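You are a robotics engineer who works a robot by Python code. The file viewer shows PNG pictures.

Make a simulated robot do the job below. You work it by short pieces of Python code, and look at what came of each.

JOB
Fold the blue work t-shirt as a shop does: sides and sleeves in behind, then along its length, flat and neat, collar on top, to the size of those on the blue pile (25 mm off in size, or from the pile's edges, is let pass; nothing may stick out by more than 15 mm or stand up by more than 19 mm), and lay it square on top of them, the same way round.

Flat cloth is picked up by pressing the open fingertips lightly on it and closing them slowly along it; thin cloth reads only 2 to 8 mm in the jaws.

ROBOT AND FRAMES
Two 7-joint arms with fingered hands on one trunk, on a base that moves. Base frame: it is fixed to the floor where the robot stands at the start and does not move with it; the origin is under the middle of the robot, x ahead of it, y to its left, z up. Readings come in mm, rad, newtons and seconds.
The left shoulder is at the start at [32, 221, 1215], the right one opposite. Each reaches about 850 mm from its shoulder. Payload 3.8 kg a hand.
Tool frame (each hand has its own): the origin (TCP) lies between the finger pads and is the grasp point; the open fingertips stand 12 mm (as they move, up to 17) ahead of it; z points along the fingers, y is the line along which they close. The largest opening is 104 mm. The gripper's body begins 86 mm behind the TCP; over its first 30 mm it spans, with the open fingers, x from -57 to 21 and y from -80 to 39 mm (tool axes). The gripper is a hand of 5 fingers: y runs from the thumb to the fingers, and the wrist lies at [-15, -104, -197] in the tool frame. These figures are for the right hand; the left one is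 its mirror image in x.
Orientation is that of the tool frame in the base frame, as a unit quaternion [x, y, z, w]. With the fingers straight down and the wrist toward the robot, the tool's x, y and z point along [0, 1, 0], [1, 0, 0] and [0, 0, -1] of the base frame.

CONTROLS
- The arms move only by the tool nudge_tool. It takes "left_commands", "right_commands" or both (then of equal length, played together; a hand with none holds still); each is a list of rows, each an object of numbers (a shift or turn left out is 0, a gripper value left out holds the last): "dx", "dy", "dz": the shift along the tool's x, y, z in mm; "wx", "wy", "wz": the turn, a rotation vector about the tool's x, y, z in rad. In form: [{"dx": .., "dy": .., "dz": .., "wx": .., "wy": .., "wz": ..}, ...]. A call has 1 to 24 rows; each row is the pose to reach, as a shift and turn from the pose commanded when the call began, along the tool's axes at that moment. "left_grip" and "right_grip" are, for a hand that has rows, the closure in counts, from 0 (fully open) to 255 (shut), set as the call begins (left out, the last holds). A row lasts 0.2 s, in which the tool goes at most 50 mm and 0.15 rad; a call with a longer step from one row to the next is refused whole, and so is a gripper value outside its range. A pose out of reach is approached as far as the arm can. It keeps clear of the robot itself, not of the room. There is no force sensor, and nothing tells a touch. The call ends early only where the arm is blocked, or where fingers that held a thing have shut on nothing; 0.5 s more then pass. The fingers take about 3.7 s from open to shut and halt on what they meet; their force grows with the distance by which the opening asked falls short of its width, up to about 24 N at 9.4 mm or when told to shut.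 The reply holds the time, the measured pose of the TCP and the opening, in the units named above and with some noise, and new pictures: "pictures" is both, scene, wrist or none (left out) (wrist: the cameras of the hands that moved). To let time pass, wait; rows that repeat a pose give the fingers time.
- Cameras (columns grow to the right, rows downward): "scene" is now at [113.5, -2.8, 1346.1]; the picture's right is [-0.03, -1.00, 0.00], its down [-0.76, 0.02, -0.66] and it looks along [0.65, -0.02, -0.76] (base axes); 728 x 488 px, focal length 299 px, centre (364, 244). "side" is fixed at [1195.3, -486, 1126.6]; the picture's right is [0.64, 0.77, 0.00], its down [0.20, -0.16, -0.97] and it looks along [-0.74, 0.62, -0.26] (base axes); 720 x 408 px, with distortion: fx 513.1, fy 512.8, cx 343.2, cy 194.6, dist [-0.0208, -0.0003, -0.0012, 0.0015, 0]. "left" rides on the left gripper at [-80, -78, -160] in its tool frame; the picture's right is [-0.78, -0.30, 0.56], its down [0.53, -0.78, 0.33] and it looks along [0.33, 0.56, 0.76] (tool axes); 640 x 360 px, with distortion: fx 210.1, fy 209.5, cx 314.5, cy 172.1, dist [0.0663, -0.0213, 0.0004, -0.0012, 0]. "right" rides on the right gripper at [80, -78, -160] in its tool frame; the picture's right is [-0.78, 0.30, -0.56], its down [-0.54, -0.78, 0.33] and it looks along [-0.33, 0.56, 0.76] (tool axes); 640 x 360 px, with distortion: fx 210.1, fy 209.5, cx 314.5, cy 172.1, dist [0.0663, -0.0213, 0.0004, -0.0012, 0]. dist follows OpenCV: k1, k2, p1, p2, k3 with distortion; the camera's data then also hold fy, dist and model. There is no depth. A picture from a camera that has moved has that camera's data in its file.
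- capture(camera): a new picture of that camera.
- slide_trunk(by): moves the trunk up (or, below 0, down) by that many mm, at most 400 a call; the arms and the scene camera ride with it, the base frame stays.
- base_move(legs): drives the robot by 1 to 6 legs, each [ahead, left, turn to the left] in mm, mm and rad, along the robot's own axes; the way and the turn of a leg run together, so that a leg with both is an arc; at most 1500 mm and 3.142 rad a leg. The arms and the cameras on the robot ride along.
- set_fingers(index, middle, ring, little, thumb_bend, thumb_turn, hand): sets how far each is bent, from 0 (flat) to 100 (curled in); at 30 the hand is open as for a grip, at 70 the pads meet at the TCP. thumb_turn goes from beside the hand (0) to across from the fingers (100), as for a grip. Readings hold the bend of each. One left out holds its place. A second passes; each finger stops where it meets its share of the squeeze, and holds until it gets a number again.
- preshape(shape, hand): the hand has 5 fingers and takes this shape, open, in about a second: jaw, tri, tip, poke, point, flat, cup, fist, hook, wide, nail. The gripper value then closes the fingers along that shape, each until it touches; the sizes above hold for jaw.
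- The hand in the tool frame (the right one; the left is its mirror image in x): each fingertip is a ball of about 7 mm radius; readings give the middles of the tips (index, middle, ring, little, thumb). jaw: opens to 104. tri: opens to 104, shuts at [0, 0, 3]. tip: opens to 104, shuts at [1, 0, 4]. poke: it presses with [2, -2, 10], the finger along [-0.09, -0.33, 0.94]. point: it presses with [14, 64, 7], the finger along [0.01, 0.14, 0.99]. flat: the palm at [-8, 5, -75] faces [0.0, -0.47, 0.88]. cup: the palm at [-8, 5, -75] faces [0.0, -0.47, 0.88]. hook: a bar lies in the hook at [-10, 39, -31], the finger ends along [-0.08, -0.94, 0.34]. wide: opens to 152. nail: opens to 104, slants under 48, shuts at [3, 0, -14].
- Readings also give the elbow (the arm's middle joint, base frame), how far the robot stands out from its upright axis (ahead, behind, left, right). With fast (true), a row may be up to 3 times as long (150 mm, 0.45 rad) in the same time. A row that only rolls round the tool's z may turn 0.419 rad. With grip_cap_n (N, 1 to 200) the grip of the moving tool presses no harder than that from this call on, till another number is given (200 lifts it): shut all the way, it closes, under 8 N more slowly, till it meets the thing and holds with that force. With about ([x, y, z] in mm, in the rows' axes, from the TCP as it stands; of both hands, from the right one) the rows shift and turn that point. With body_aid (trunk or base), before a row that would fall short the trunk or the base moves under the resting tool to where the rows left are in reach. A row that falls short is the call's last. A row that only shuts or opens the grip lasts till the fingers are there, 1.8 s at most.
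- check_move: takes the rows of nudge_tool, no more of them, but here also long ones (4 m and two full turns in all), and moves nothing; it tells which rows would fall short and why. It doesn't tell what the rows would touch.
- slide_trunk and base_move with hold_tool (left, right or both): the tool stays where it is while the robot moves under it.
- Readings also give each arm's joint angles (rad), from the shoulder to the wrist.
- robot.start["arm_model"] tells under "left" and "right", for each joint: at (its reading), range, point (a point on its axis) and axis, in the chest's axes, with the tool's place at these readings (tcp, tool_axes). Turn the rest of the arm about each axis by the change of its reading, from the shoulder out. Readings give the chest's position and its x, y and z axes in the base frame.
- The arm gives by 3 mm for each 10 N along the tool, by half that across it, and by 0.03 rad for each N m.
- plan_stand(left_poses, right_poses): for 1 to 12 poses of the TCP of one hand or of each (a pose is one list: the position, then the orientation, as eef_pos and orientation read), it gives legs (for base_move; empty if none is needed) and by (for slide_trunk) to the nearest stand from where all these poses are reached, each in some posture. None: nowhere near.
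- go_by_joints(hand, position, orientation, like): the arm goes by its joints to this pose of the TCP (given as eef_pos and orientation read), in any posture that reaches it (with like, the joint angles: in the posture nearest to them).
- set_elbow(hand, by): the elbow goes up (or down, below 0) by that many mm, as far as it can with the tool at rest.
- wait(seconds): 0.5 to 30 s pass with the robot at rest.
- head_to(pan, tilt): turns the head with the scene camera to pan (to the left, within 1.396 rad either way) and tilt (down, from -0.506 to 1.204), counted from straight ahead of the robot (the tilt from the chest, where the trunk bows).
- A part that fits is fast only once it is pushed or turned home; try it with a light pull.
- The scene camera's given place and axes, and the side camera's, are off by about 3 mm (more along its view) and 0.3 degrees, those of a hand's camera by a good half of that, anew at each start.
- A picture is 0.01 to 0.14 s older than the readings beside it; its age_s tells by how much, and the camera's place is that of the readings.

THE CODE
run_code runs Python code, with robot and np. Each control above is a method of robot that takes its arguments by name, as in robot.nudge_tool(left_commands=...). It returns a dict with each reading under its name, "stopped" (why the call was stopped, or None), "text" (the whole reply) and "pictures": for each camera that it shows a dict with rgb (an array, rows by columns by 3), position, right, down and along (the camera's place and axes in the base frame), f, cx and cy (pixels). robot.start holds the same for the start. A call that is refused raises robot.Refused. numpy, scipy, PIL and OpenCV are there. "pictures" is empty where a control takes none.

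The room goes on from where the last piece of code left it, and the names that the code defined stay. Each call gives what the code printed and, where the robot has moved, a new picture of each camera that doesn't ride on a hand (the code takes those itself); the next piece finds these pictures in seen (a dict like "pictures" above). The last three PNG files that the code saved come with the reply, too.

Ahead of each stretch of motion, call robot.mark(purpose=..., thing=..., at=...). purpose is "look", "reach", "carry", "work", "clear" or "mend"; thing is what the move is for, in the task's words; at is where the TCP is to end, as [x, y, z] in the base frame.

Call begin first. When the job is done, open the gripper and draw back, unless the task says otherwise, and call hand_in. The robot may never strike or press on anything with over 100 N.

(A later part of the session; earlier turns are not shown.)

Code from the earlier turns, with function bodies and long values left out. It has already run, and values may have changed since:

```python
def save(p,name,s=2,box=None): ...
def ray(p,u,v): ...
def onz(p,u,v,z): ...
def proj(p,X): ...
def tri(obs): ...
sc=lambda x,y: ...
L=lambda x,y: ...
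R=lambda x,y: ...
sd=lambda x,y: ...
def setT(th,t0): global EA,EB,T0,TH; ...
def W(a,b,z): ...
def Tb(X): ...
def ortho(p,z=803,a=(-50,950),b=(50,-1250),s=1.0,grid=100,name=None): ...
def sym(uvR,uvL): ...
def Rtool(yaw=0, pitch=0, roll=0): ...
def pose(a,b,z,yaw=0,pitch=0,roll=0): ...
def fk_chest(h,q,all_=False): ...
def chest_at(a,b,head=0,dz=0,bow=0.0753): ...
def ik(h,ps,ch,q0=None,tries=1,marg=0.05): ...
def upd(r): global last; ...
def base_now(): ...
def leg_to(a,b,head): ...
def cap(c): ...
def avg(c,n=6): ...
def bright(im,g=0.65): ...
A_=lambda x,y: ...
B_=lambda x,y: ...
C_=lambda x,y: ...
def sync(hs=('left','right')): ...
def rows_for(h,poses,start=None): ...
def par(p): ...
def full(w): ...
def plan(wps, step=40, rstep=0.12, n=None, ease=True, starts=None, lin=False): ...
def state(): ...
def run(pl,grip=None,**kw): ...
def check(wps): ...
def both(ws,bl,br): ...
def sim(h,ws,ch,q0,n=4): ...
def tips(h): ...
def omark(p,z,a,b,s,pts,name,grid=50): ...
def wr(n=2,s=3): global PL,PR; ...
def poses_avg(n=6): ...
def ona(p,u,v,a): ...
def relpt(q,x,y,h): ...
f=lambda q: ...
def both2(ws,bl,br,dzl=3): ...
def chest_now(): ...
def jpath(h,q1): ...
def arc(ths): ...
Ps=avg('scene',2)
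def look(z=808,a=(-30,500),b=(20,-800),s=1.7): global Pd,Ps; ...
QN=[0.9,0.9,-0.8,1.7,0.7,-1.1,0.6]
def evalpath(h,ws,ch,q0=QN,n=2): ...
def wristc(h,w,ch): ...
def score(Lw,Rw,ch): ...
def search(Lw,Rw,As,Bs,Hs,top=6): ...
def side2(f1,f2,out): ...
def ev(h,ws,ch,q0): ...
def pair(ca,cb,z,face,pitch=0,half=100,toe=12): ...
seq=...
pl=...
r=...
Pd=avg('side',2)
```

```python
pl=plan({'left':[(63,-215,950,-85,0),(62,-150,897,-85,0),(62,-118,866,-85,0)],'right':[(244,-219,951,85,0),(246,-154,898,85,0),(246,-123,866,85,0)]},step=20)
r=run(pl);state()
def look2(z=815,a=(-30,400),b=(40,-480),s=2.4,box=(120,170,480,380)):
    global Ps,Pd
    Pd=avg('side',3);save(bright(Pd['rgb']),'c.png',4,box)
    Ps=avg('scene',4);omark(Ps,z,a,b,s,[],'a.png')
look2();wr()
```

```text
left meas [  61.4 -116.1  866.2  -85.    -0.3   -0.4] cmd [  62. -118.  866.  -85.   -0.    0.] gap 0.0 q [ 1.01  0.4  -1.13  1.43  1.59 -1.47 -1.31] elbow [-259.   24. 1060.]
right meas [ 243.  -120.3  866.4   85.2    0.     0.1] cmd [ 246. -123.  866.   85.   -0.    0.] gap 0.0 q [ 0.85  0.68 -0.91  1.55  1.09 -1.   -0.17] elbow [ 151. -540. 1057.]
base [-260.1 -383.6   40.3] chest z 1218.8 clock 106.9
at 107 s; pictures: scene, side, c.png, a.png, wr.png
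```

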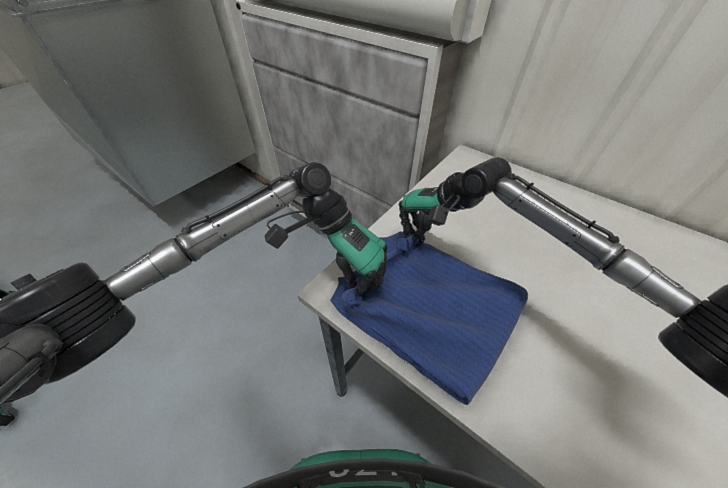

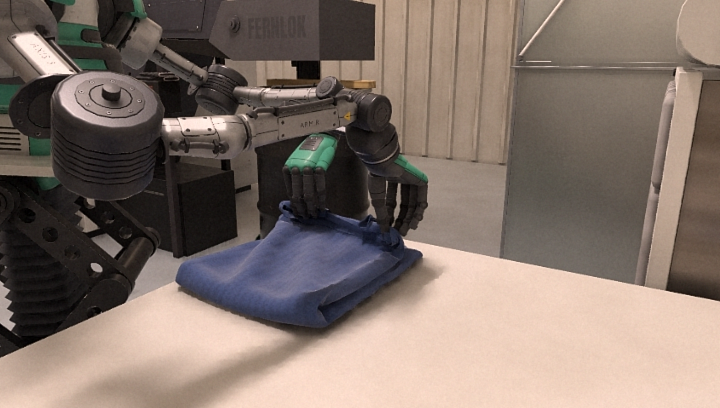

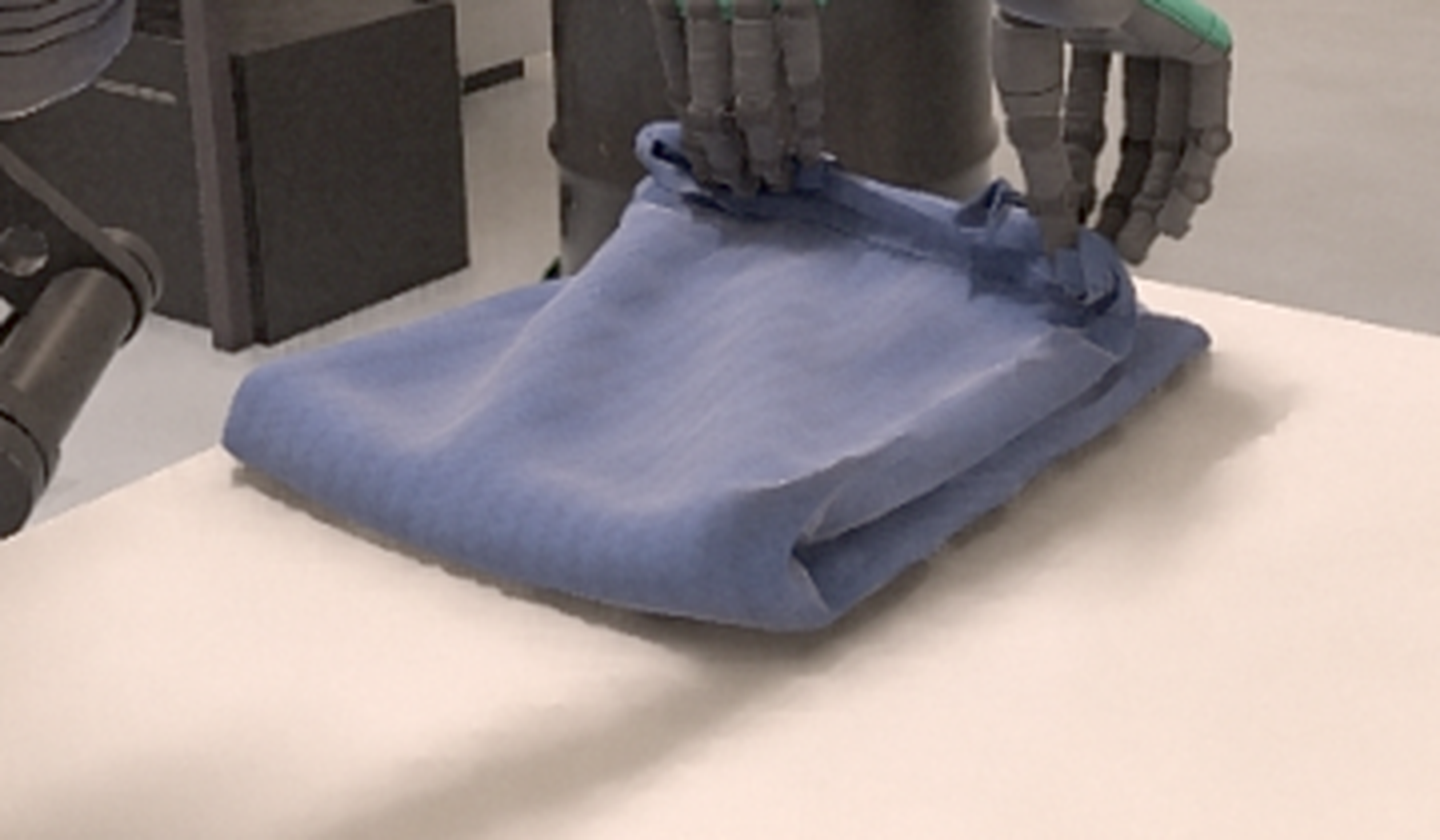

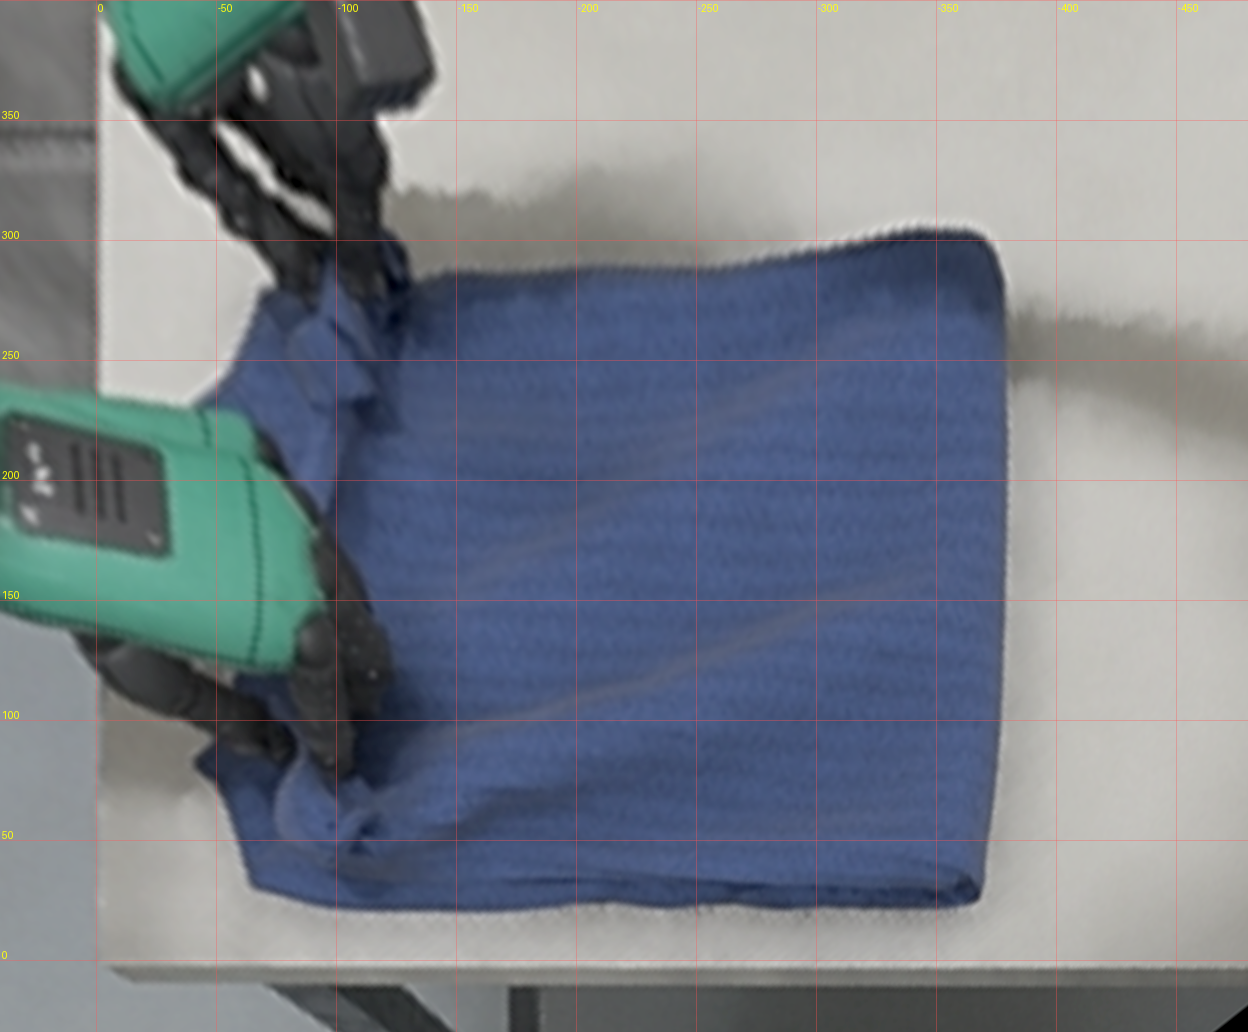

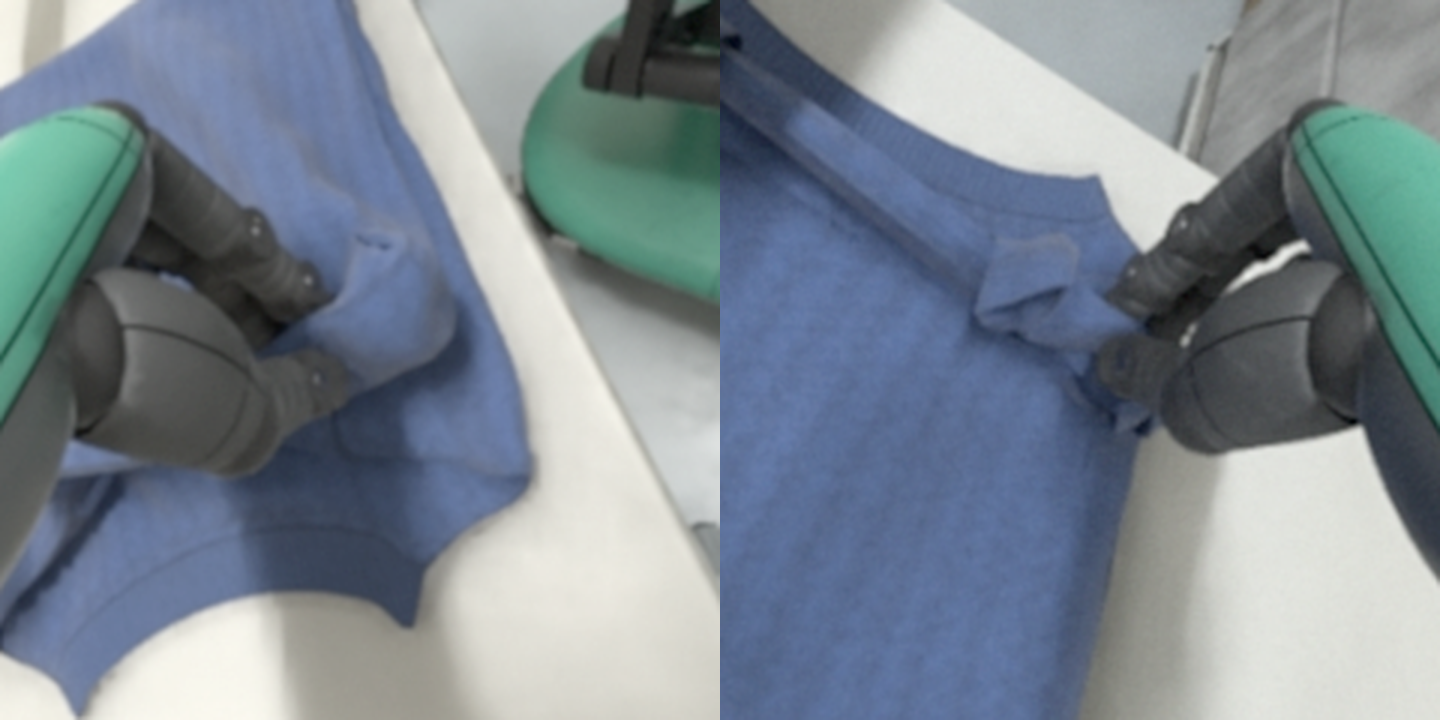

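```python
pl=plan({'left':[(62,-115,852,-85,-3)],'right':[(246,-119,852,85,3)]},n=2,ease=False)
r=run(pl)
pl=plan({'left':[(62,-95,846,-85,-10)],'right':[(246,-99,846,85,10)]},n=8,ease=False)
r=run(pl,grip=150);state()
look2();wr()
```

```text
left meas [ 60.9 -93.1 847.1 -84.8  -9.9  -0.3] cmd [ 62. -95. 846. -85. -10.  -0.] gap 43.7 q [ 1.06  0.4  -1.22  1.44  1.48 -1.44 -1.27] elbow [-255.   28. 1069.]
right meas [243.1 -96.5 846.3  85.1   9.9   0.1] cmd [246. -99. 846.  85.  10.  -0.] gap 43.3 q [ 0.76  0.66 -0.88  1.52  1.1  -0.78 -0.25] elbow [ 139. -546. 1039.]
base [-260.1 -383.6   40.3] chest z 1218.5 clock 110.4
at 118 s; pictures: scene, side, c.png, a.png, wr.png
```

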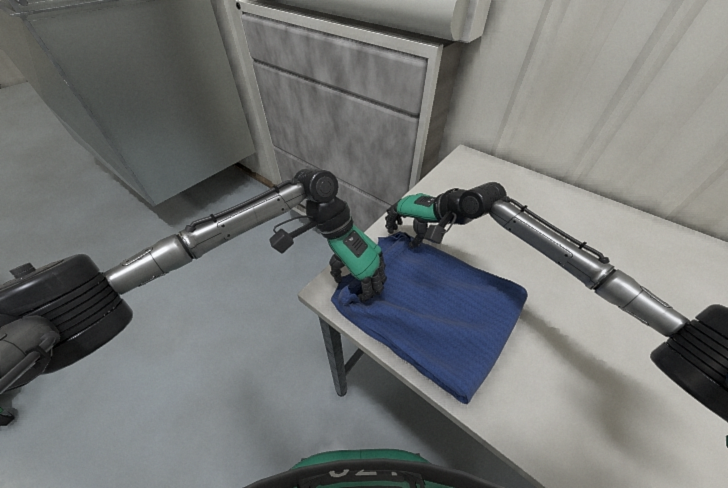

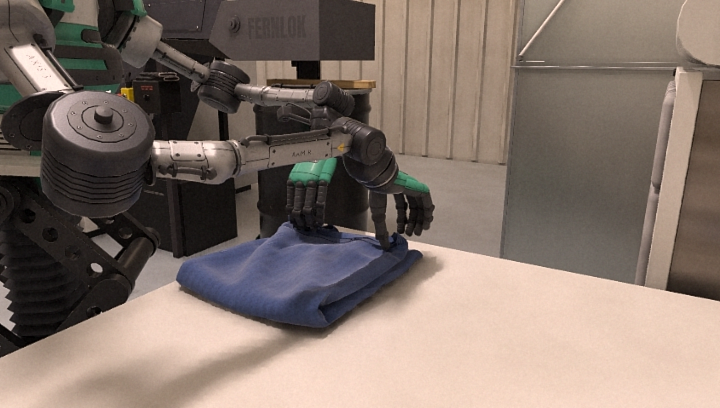

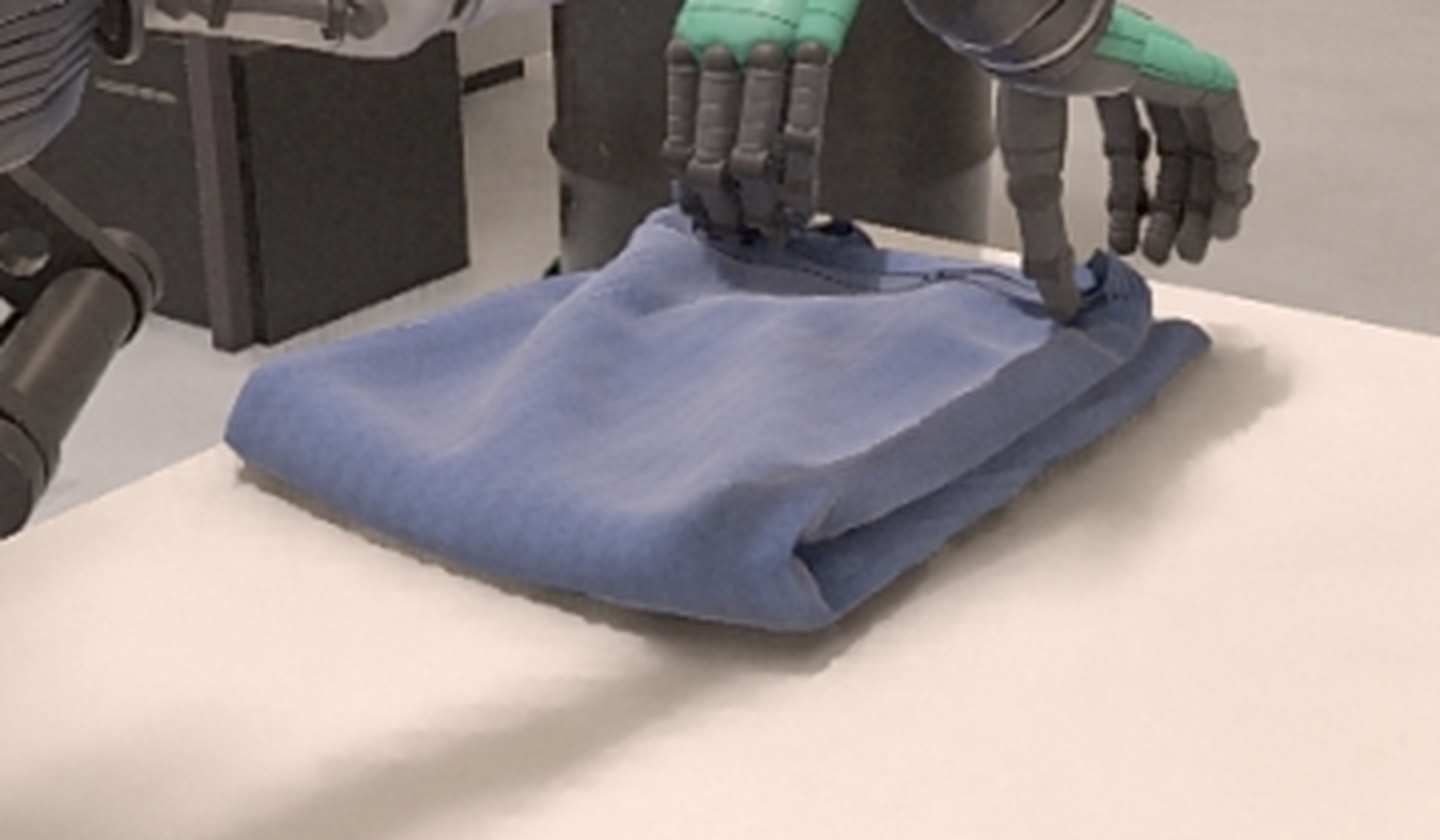

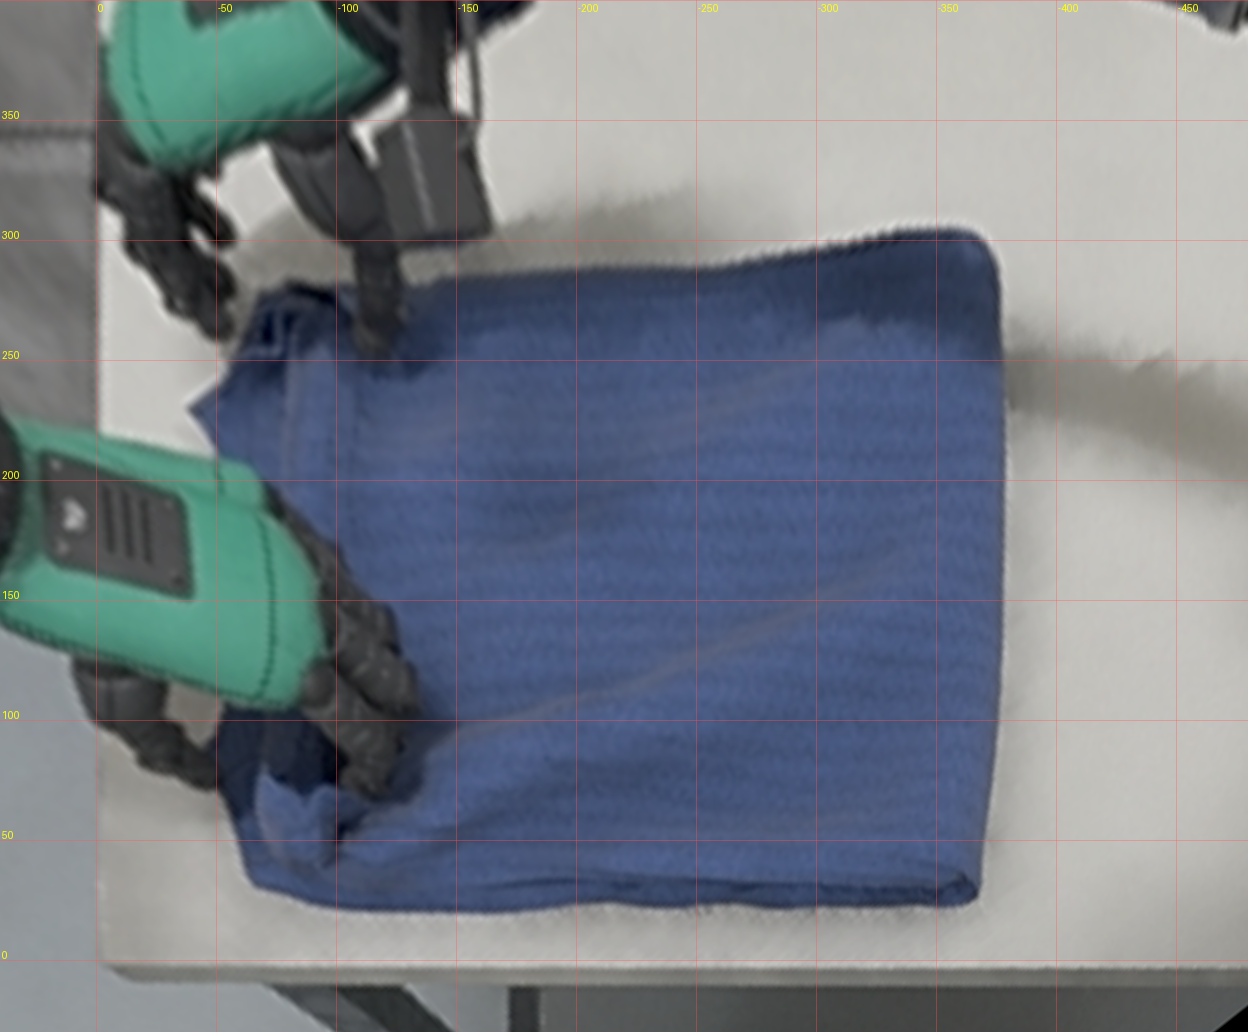

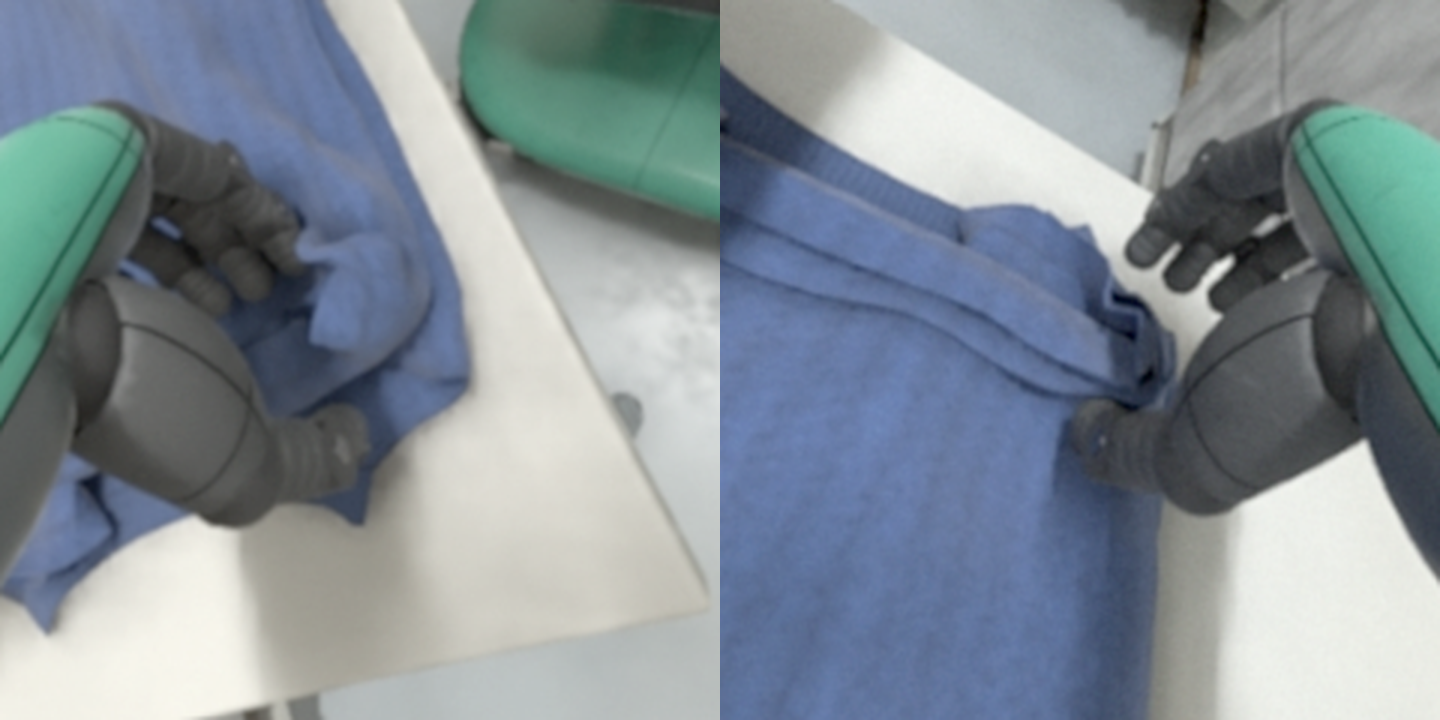

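```python
robot.mark(purpose='work',thing='blue work t-shirt: smooth the hem flat',at=list(map(float,W(244,-35,850))))
pl=plan({'left':[(60,-70,846,-85,-15),(58,-40,844,-85,-17),(57,-22,850,-85,-17),(57,-15,875,-80,-14)],'right':[(245,-74,846,85,15),(245,-44,844,85,17),(245,-26,850,85,17),(245,-19,875,85,14)]},step=11)
print(len(pl['left']))
r=run(pl);state()
look2();wr()
```

```text
12
left meas [ 56.  -13.  876.6 -79.9 -14.6  -0.5] cmd [ 57. -15. 875. -80. -14.   0.] gap 43.7 q [ 1.13  0.48 -1.17  1.38  1.48 -1.52 -1.29] elbow [-266.   48. 1091.]
right meas [241.8 -16.4 875.8  85.3  14.1  -0. ] cmd [245. -19. 875.  85.  14.   0.] gap 43.3 q [ 0.89  0.45 -0.89  1.32  1.07 -0.76 -0.27] elbow [ 135. -477. 1042.]
base [-260.1 -383.6   40.3] chest z 1218.5 clock 121.5
at 122 s; pictures: scene, side, c.png, a.png, wr.png
```

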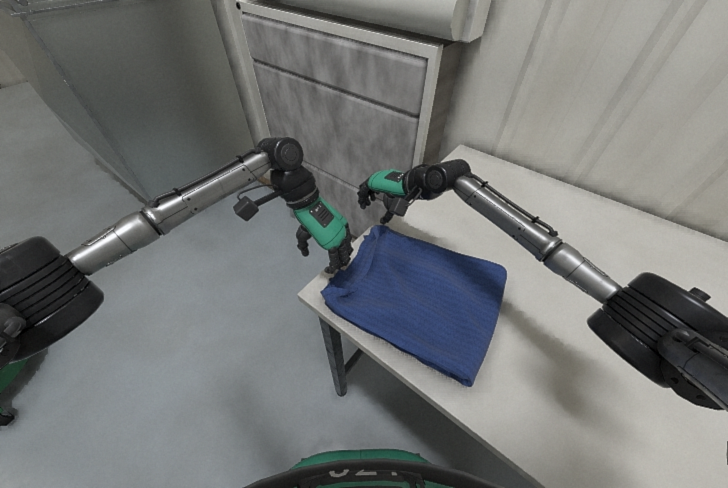

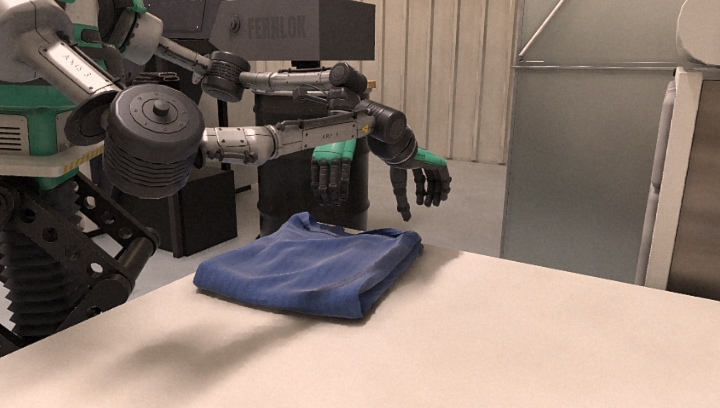

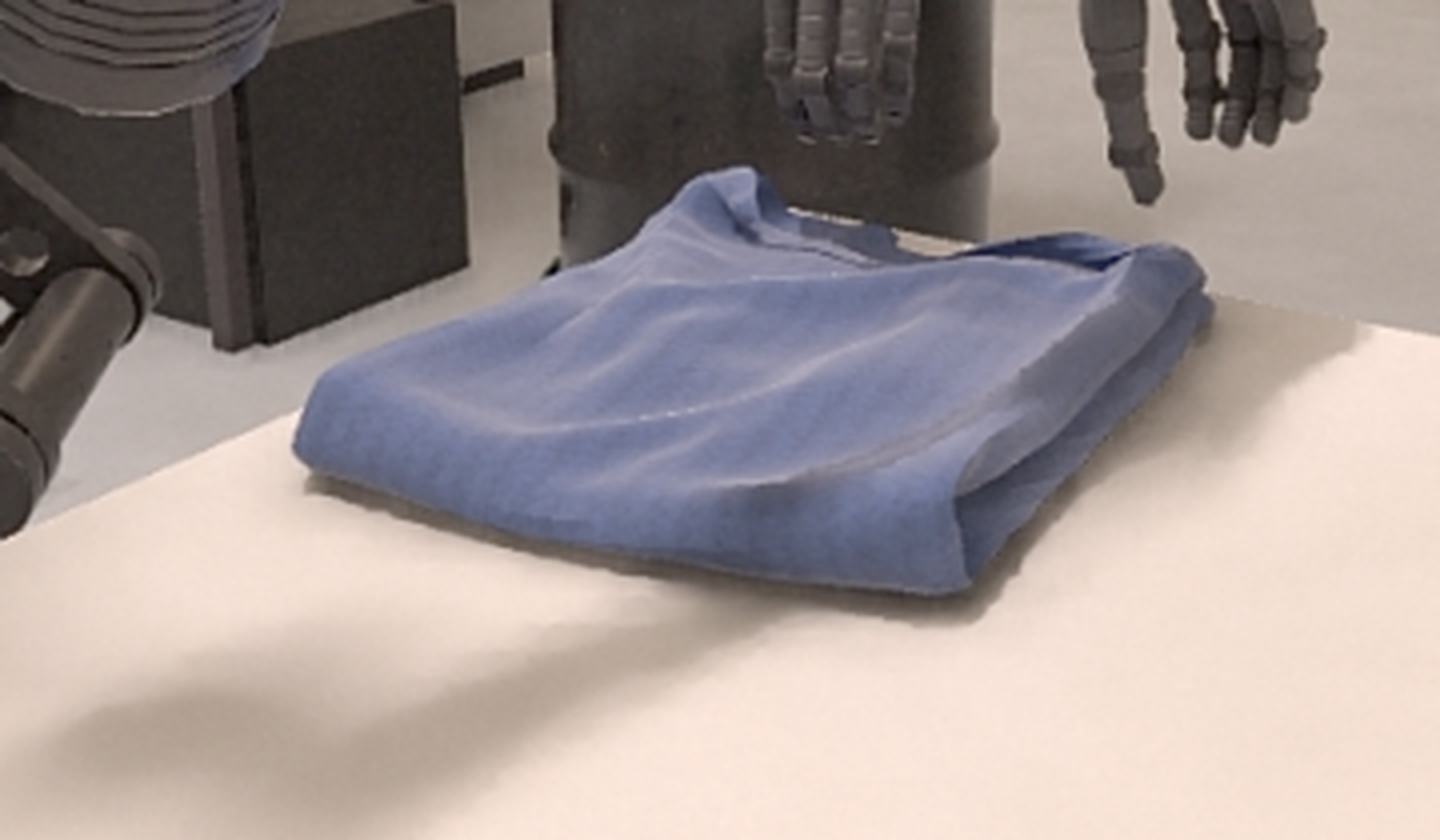

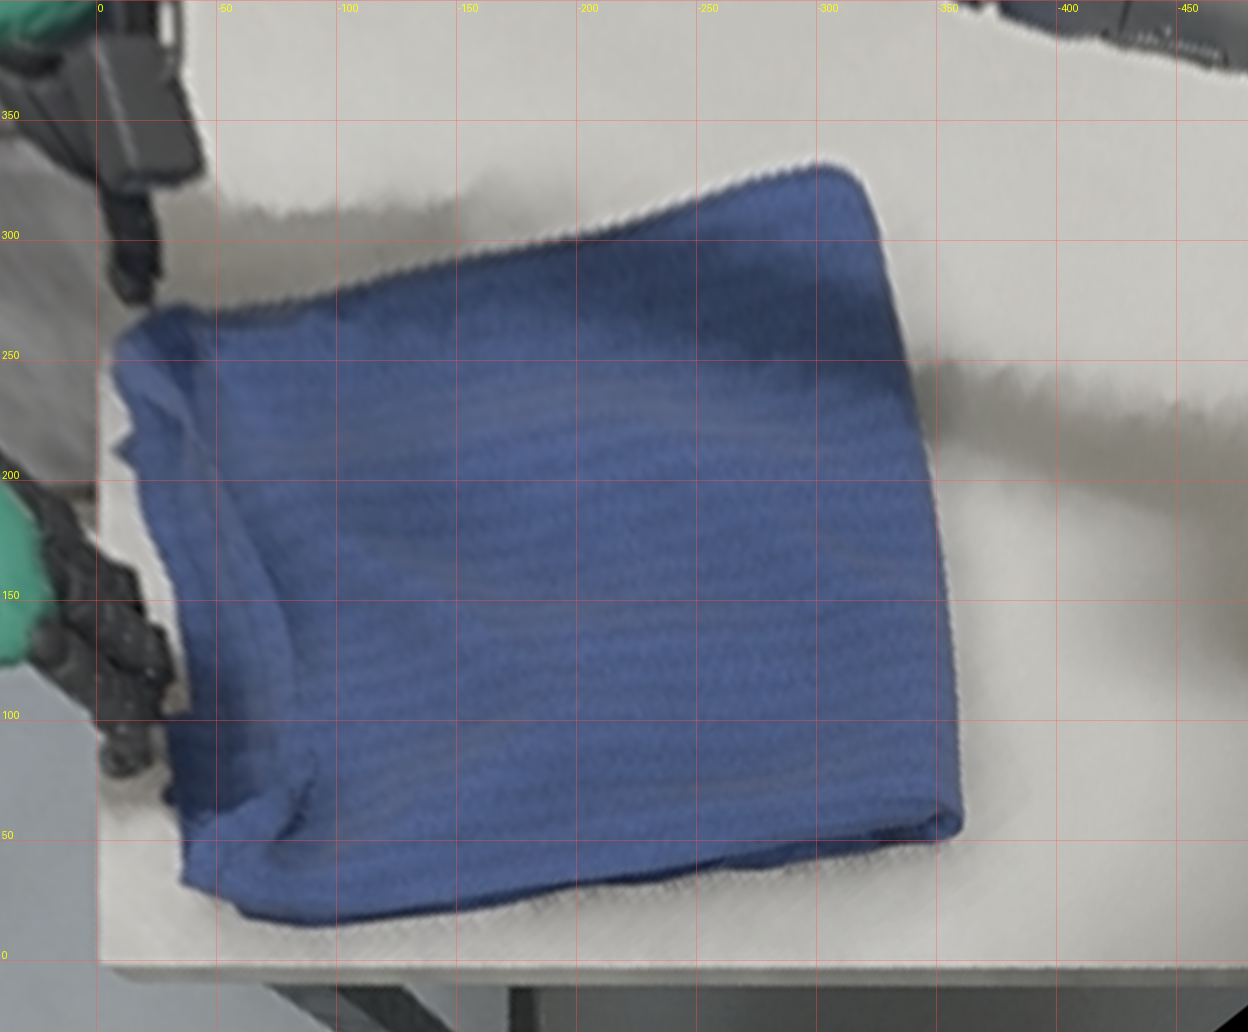

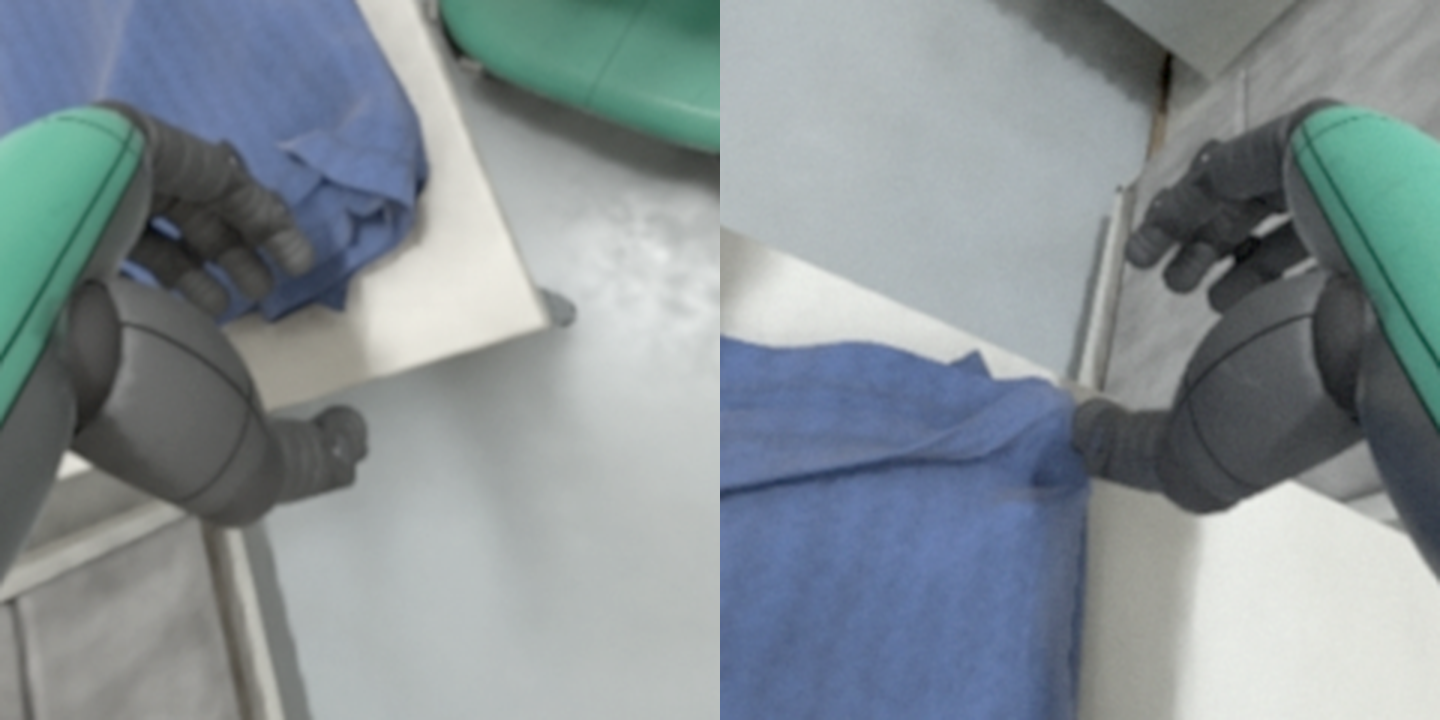

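```python
PL=avg('left',6);PR=avg('right',6);Ps=avg('scene',8);Pd=avg('side',8)
save(bright(PL['rgb'],.65),'l.png',5,(200,20,440,230))
save(bright(PR['rgb'],.65),'r.png',4,(40,150,360,360))
save(bright(Ps['rgb'],.6),'a.png',9,(305,215,425,335))
```

```text
at 122 s; pictures: l.png, r.png, a.png
```

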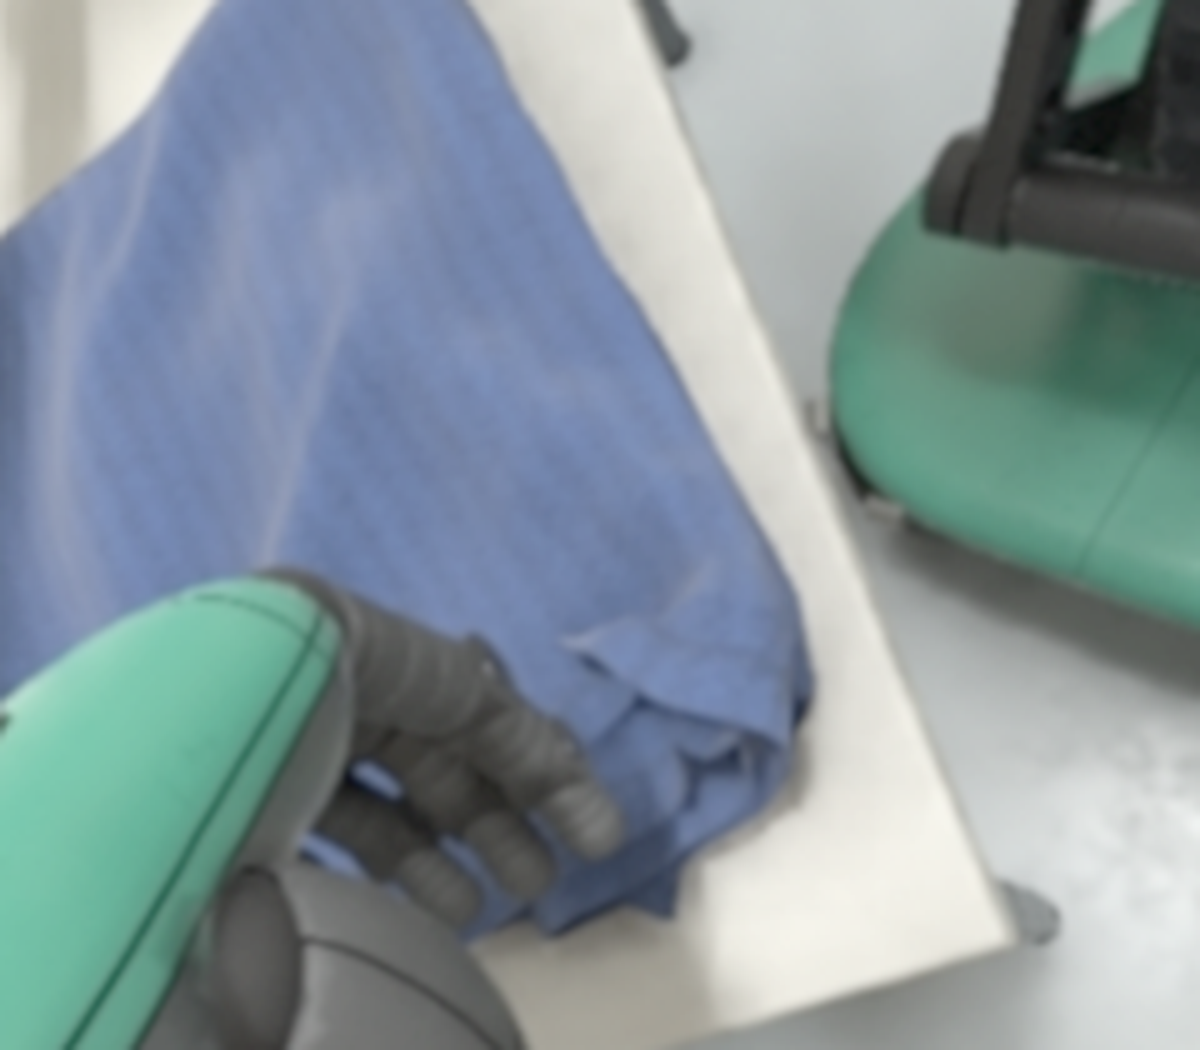

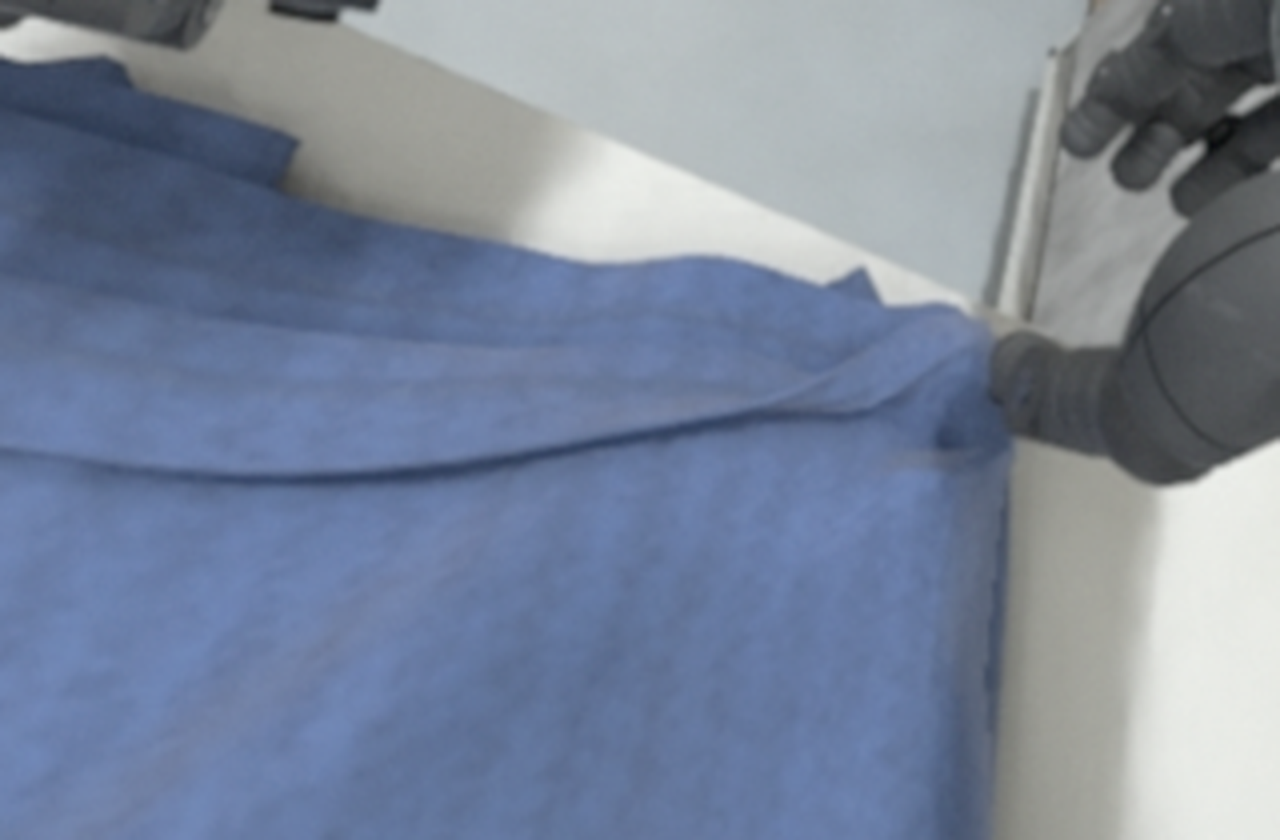

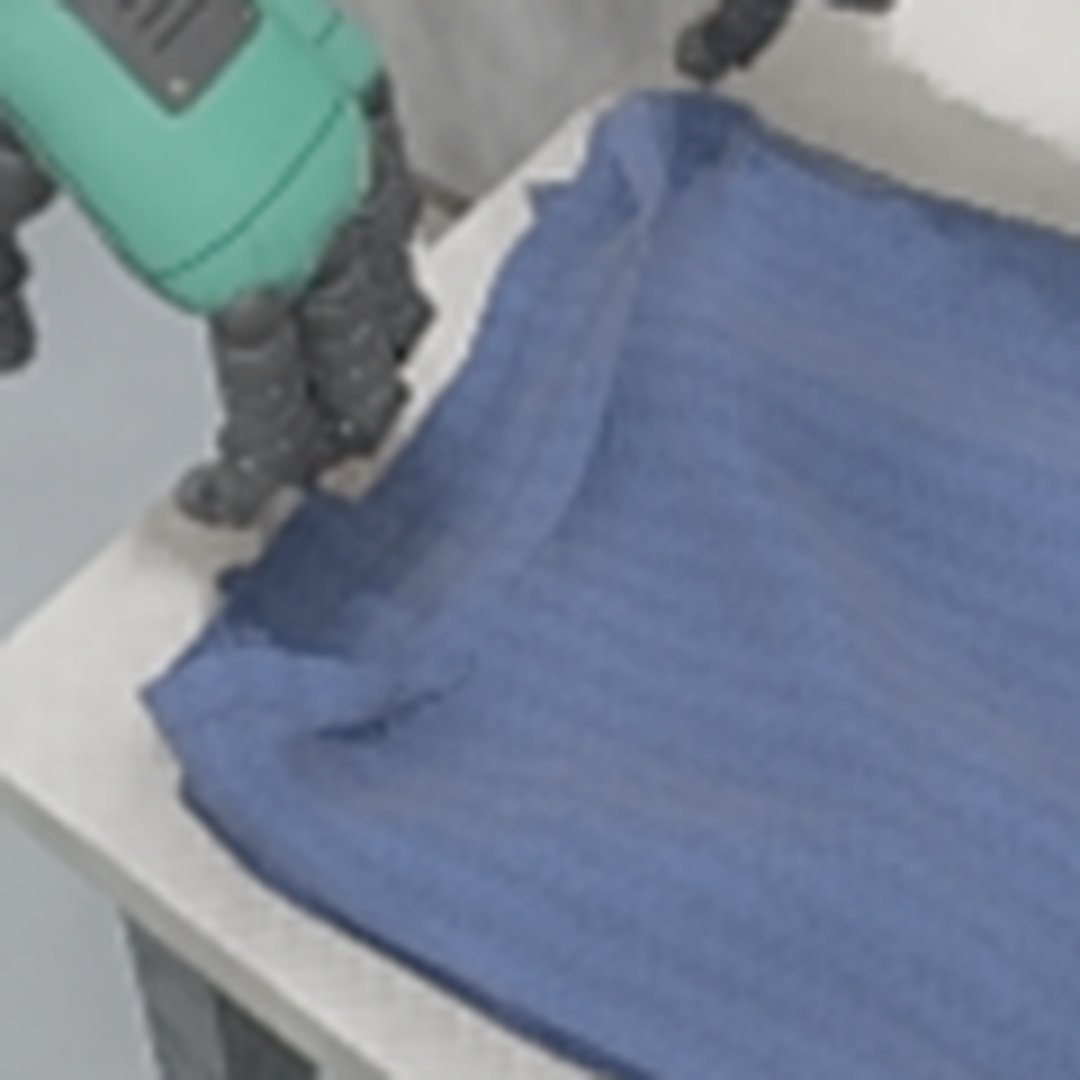

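```python
Z=lambda p,box,s:(lambda x,y:(p,box[0]+(x+.5)/s-.5,box[1]+(y+.5)/s-.5))
s_=Z(Ps,(305,215),9);l_=Z(PL,(200,20),5);r_=Z(PR,(40,150),4);d_=Z(Pd,(120,170),4)
pts={'near corner':[s_(145,692),l_(785,745)],'near corner+side':[s_(145,692),l_(785,745),d_(752,170)],
'near neck':[s_(220,580),l_(672,917)],'far neck':[s_(528,187),r_(863,267)],
'flap corner':[s_(312,490),l_(552,937),r_(298,140)],'far corner':[s_(625,98),r_(960,308)],'far corner2':[s_(625,98),r_(960,308),d_(1175,245)],
'lip end near':[s_(400,712),l_(565,643)],'near shoulder':[s_(182,790),l_(770,795)]}
for k,o in pts.items():
    X,e=tri(o);print(k,Tb(X).round(1),e)
omark(PL,835,(-10,160),(20,-160),5,[],'l.png',grid=20)
omark(PR,830,(140,310),(20,-160),5,[],'r.png',grid=20)
save(bright(Pd['rgb'],.6),'c.png',8,(265,200,435,290))
```

```text
near corner [ 22.6 -46.9 835.5] [array([-0.9,  0.8]), array([-2.3,  0.3])]
near corner+side [ 22.8 -47.  834. ] [array([-0.8,  1.1]), array([-2.1,  0.5]), array([ 0.2, -0.3])]
near neck [ 69.3 -24.4 806.1] [array([-0.4,  0.4]), array([-1. ,  0.2])]
far neck [217.8  -3.  806.7] [array([ 0., -0.]), array([-0., -0.])]
flap corner [102.  -27.6 810. ] [array([0.3, 0.5]), array([-1.1,  2. ]), array([-3.5, -0.2])]
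far corner [231.9 -24.3 843.3] [array([0., 0.]), array([ 0. , -0.1])]
far corner2 [239.7 -17.1 828. ] [array([-0.6,  1.3]), array([0.2, 1.8]), array([ 1.4, -1.6])]
lip end near [ 60.8 -92.3 830.4] [array([ 0.7, -0.9]), array([ 1.7, -0.4])]
near shoulder [ 34.8 -47.  785.6] [array([ 1.5, -1.5]), array([ 3.3, -0.6])]
at 122 s; pictures: l.png, r.png, c.png
```

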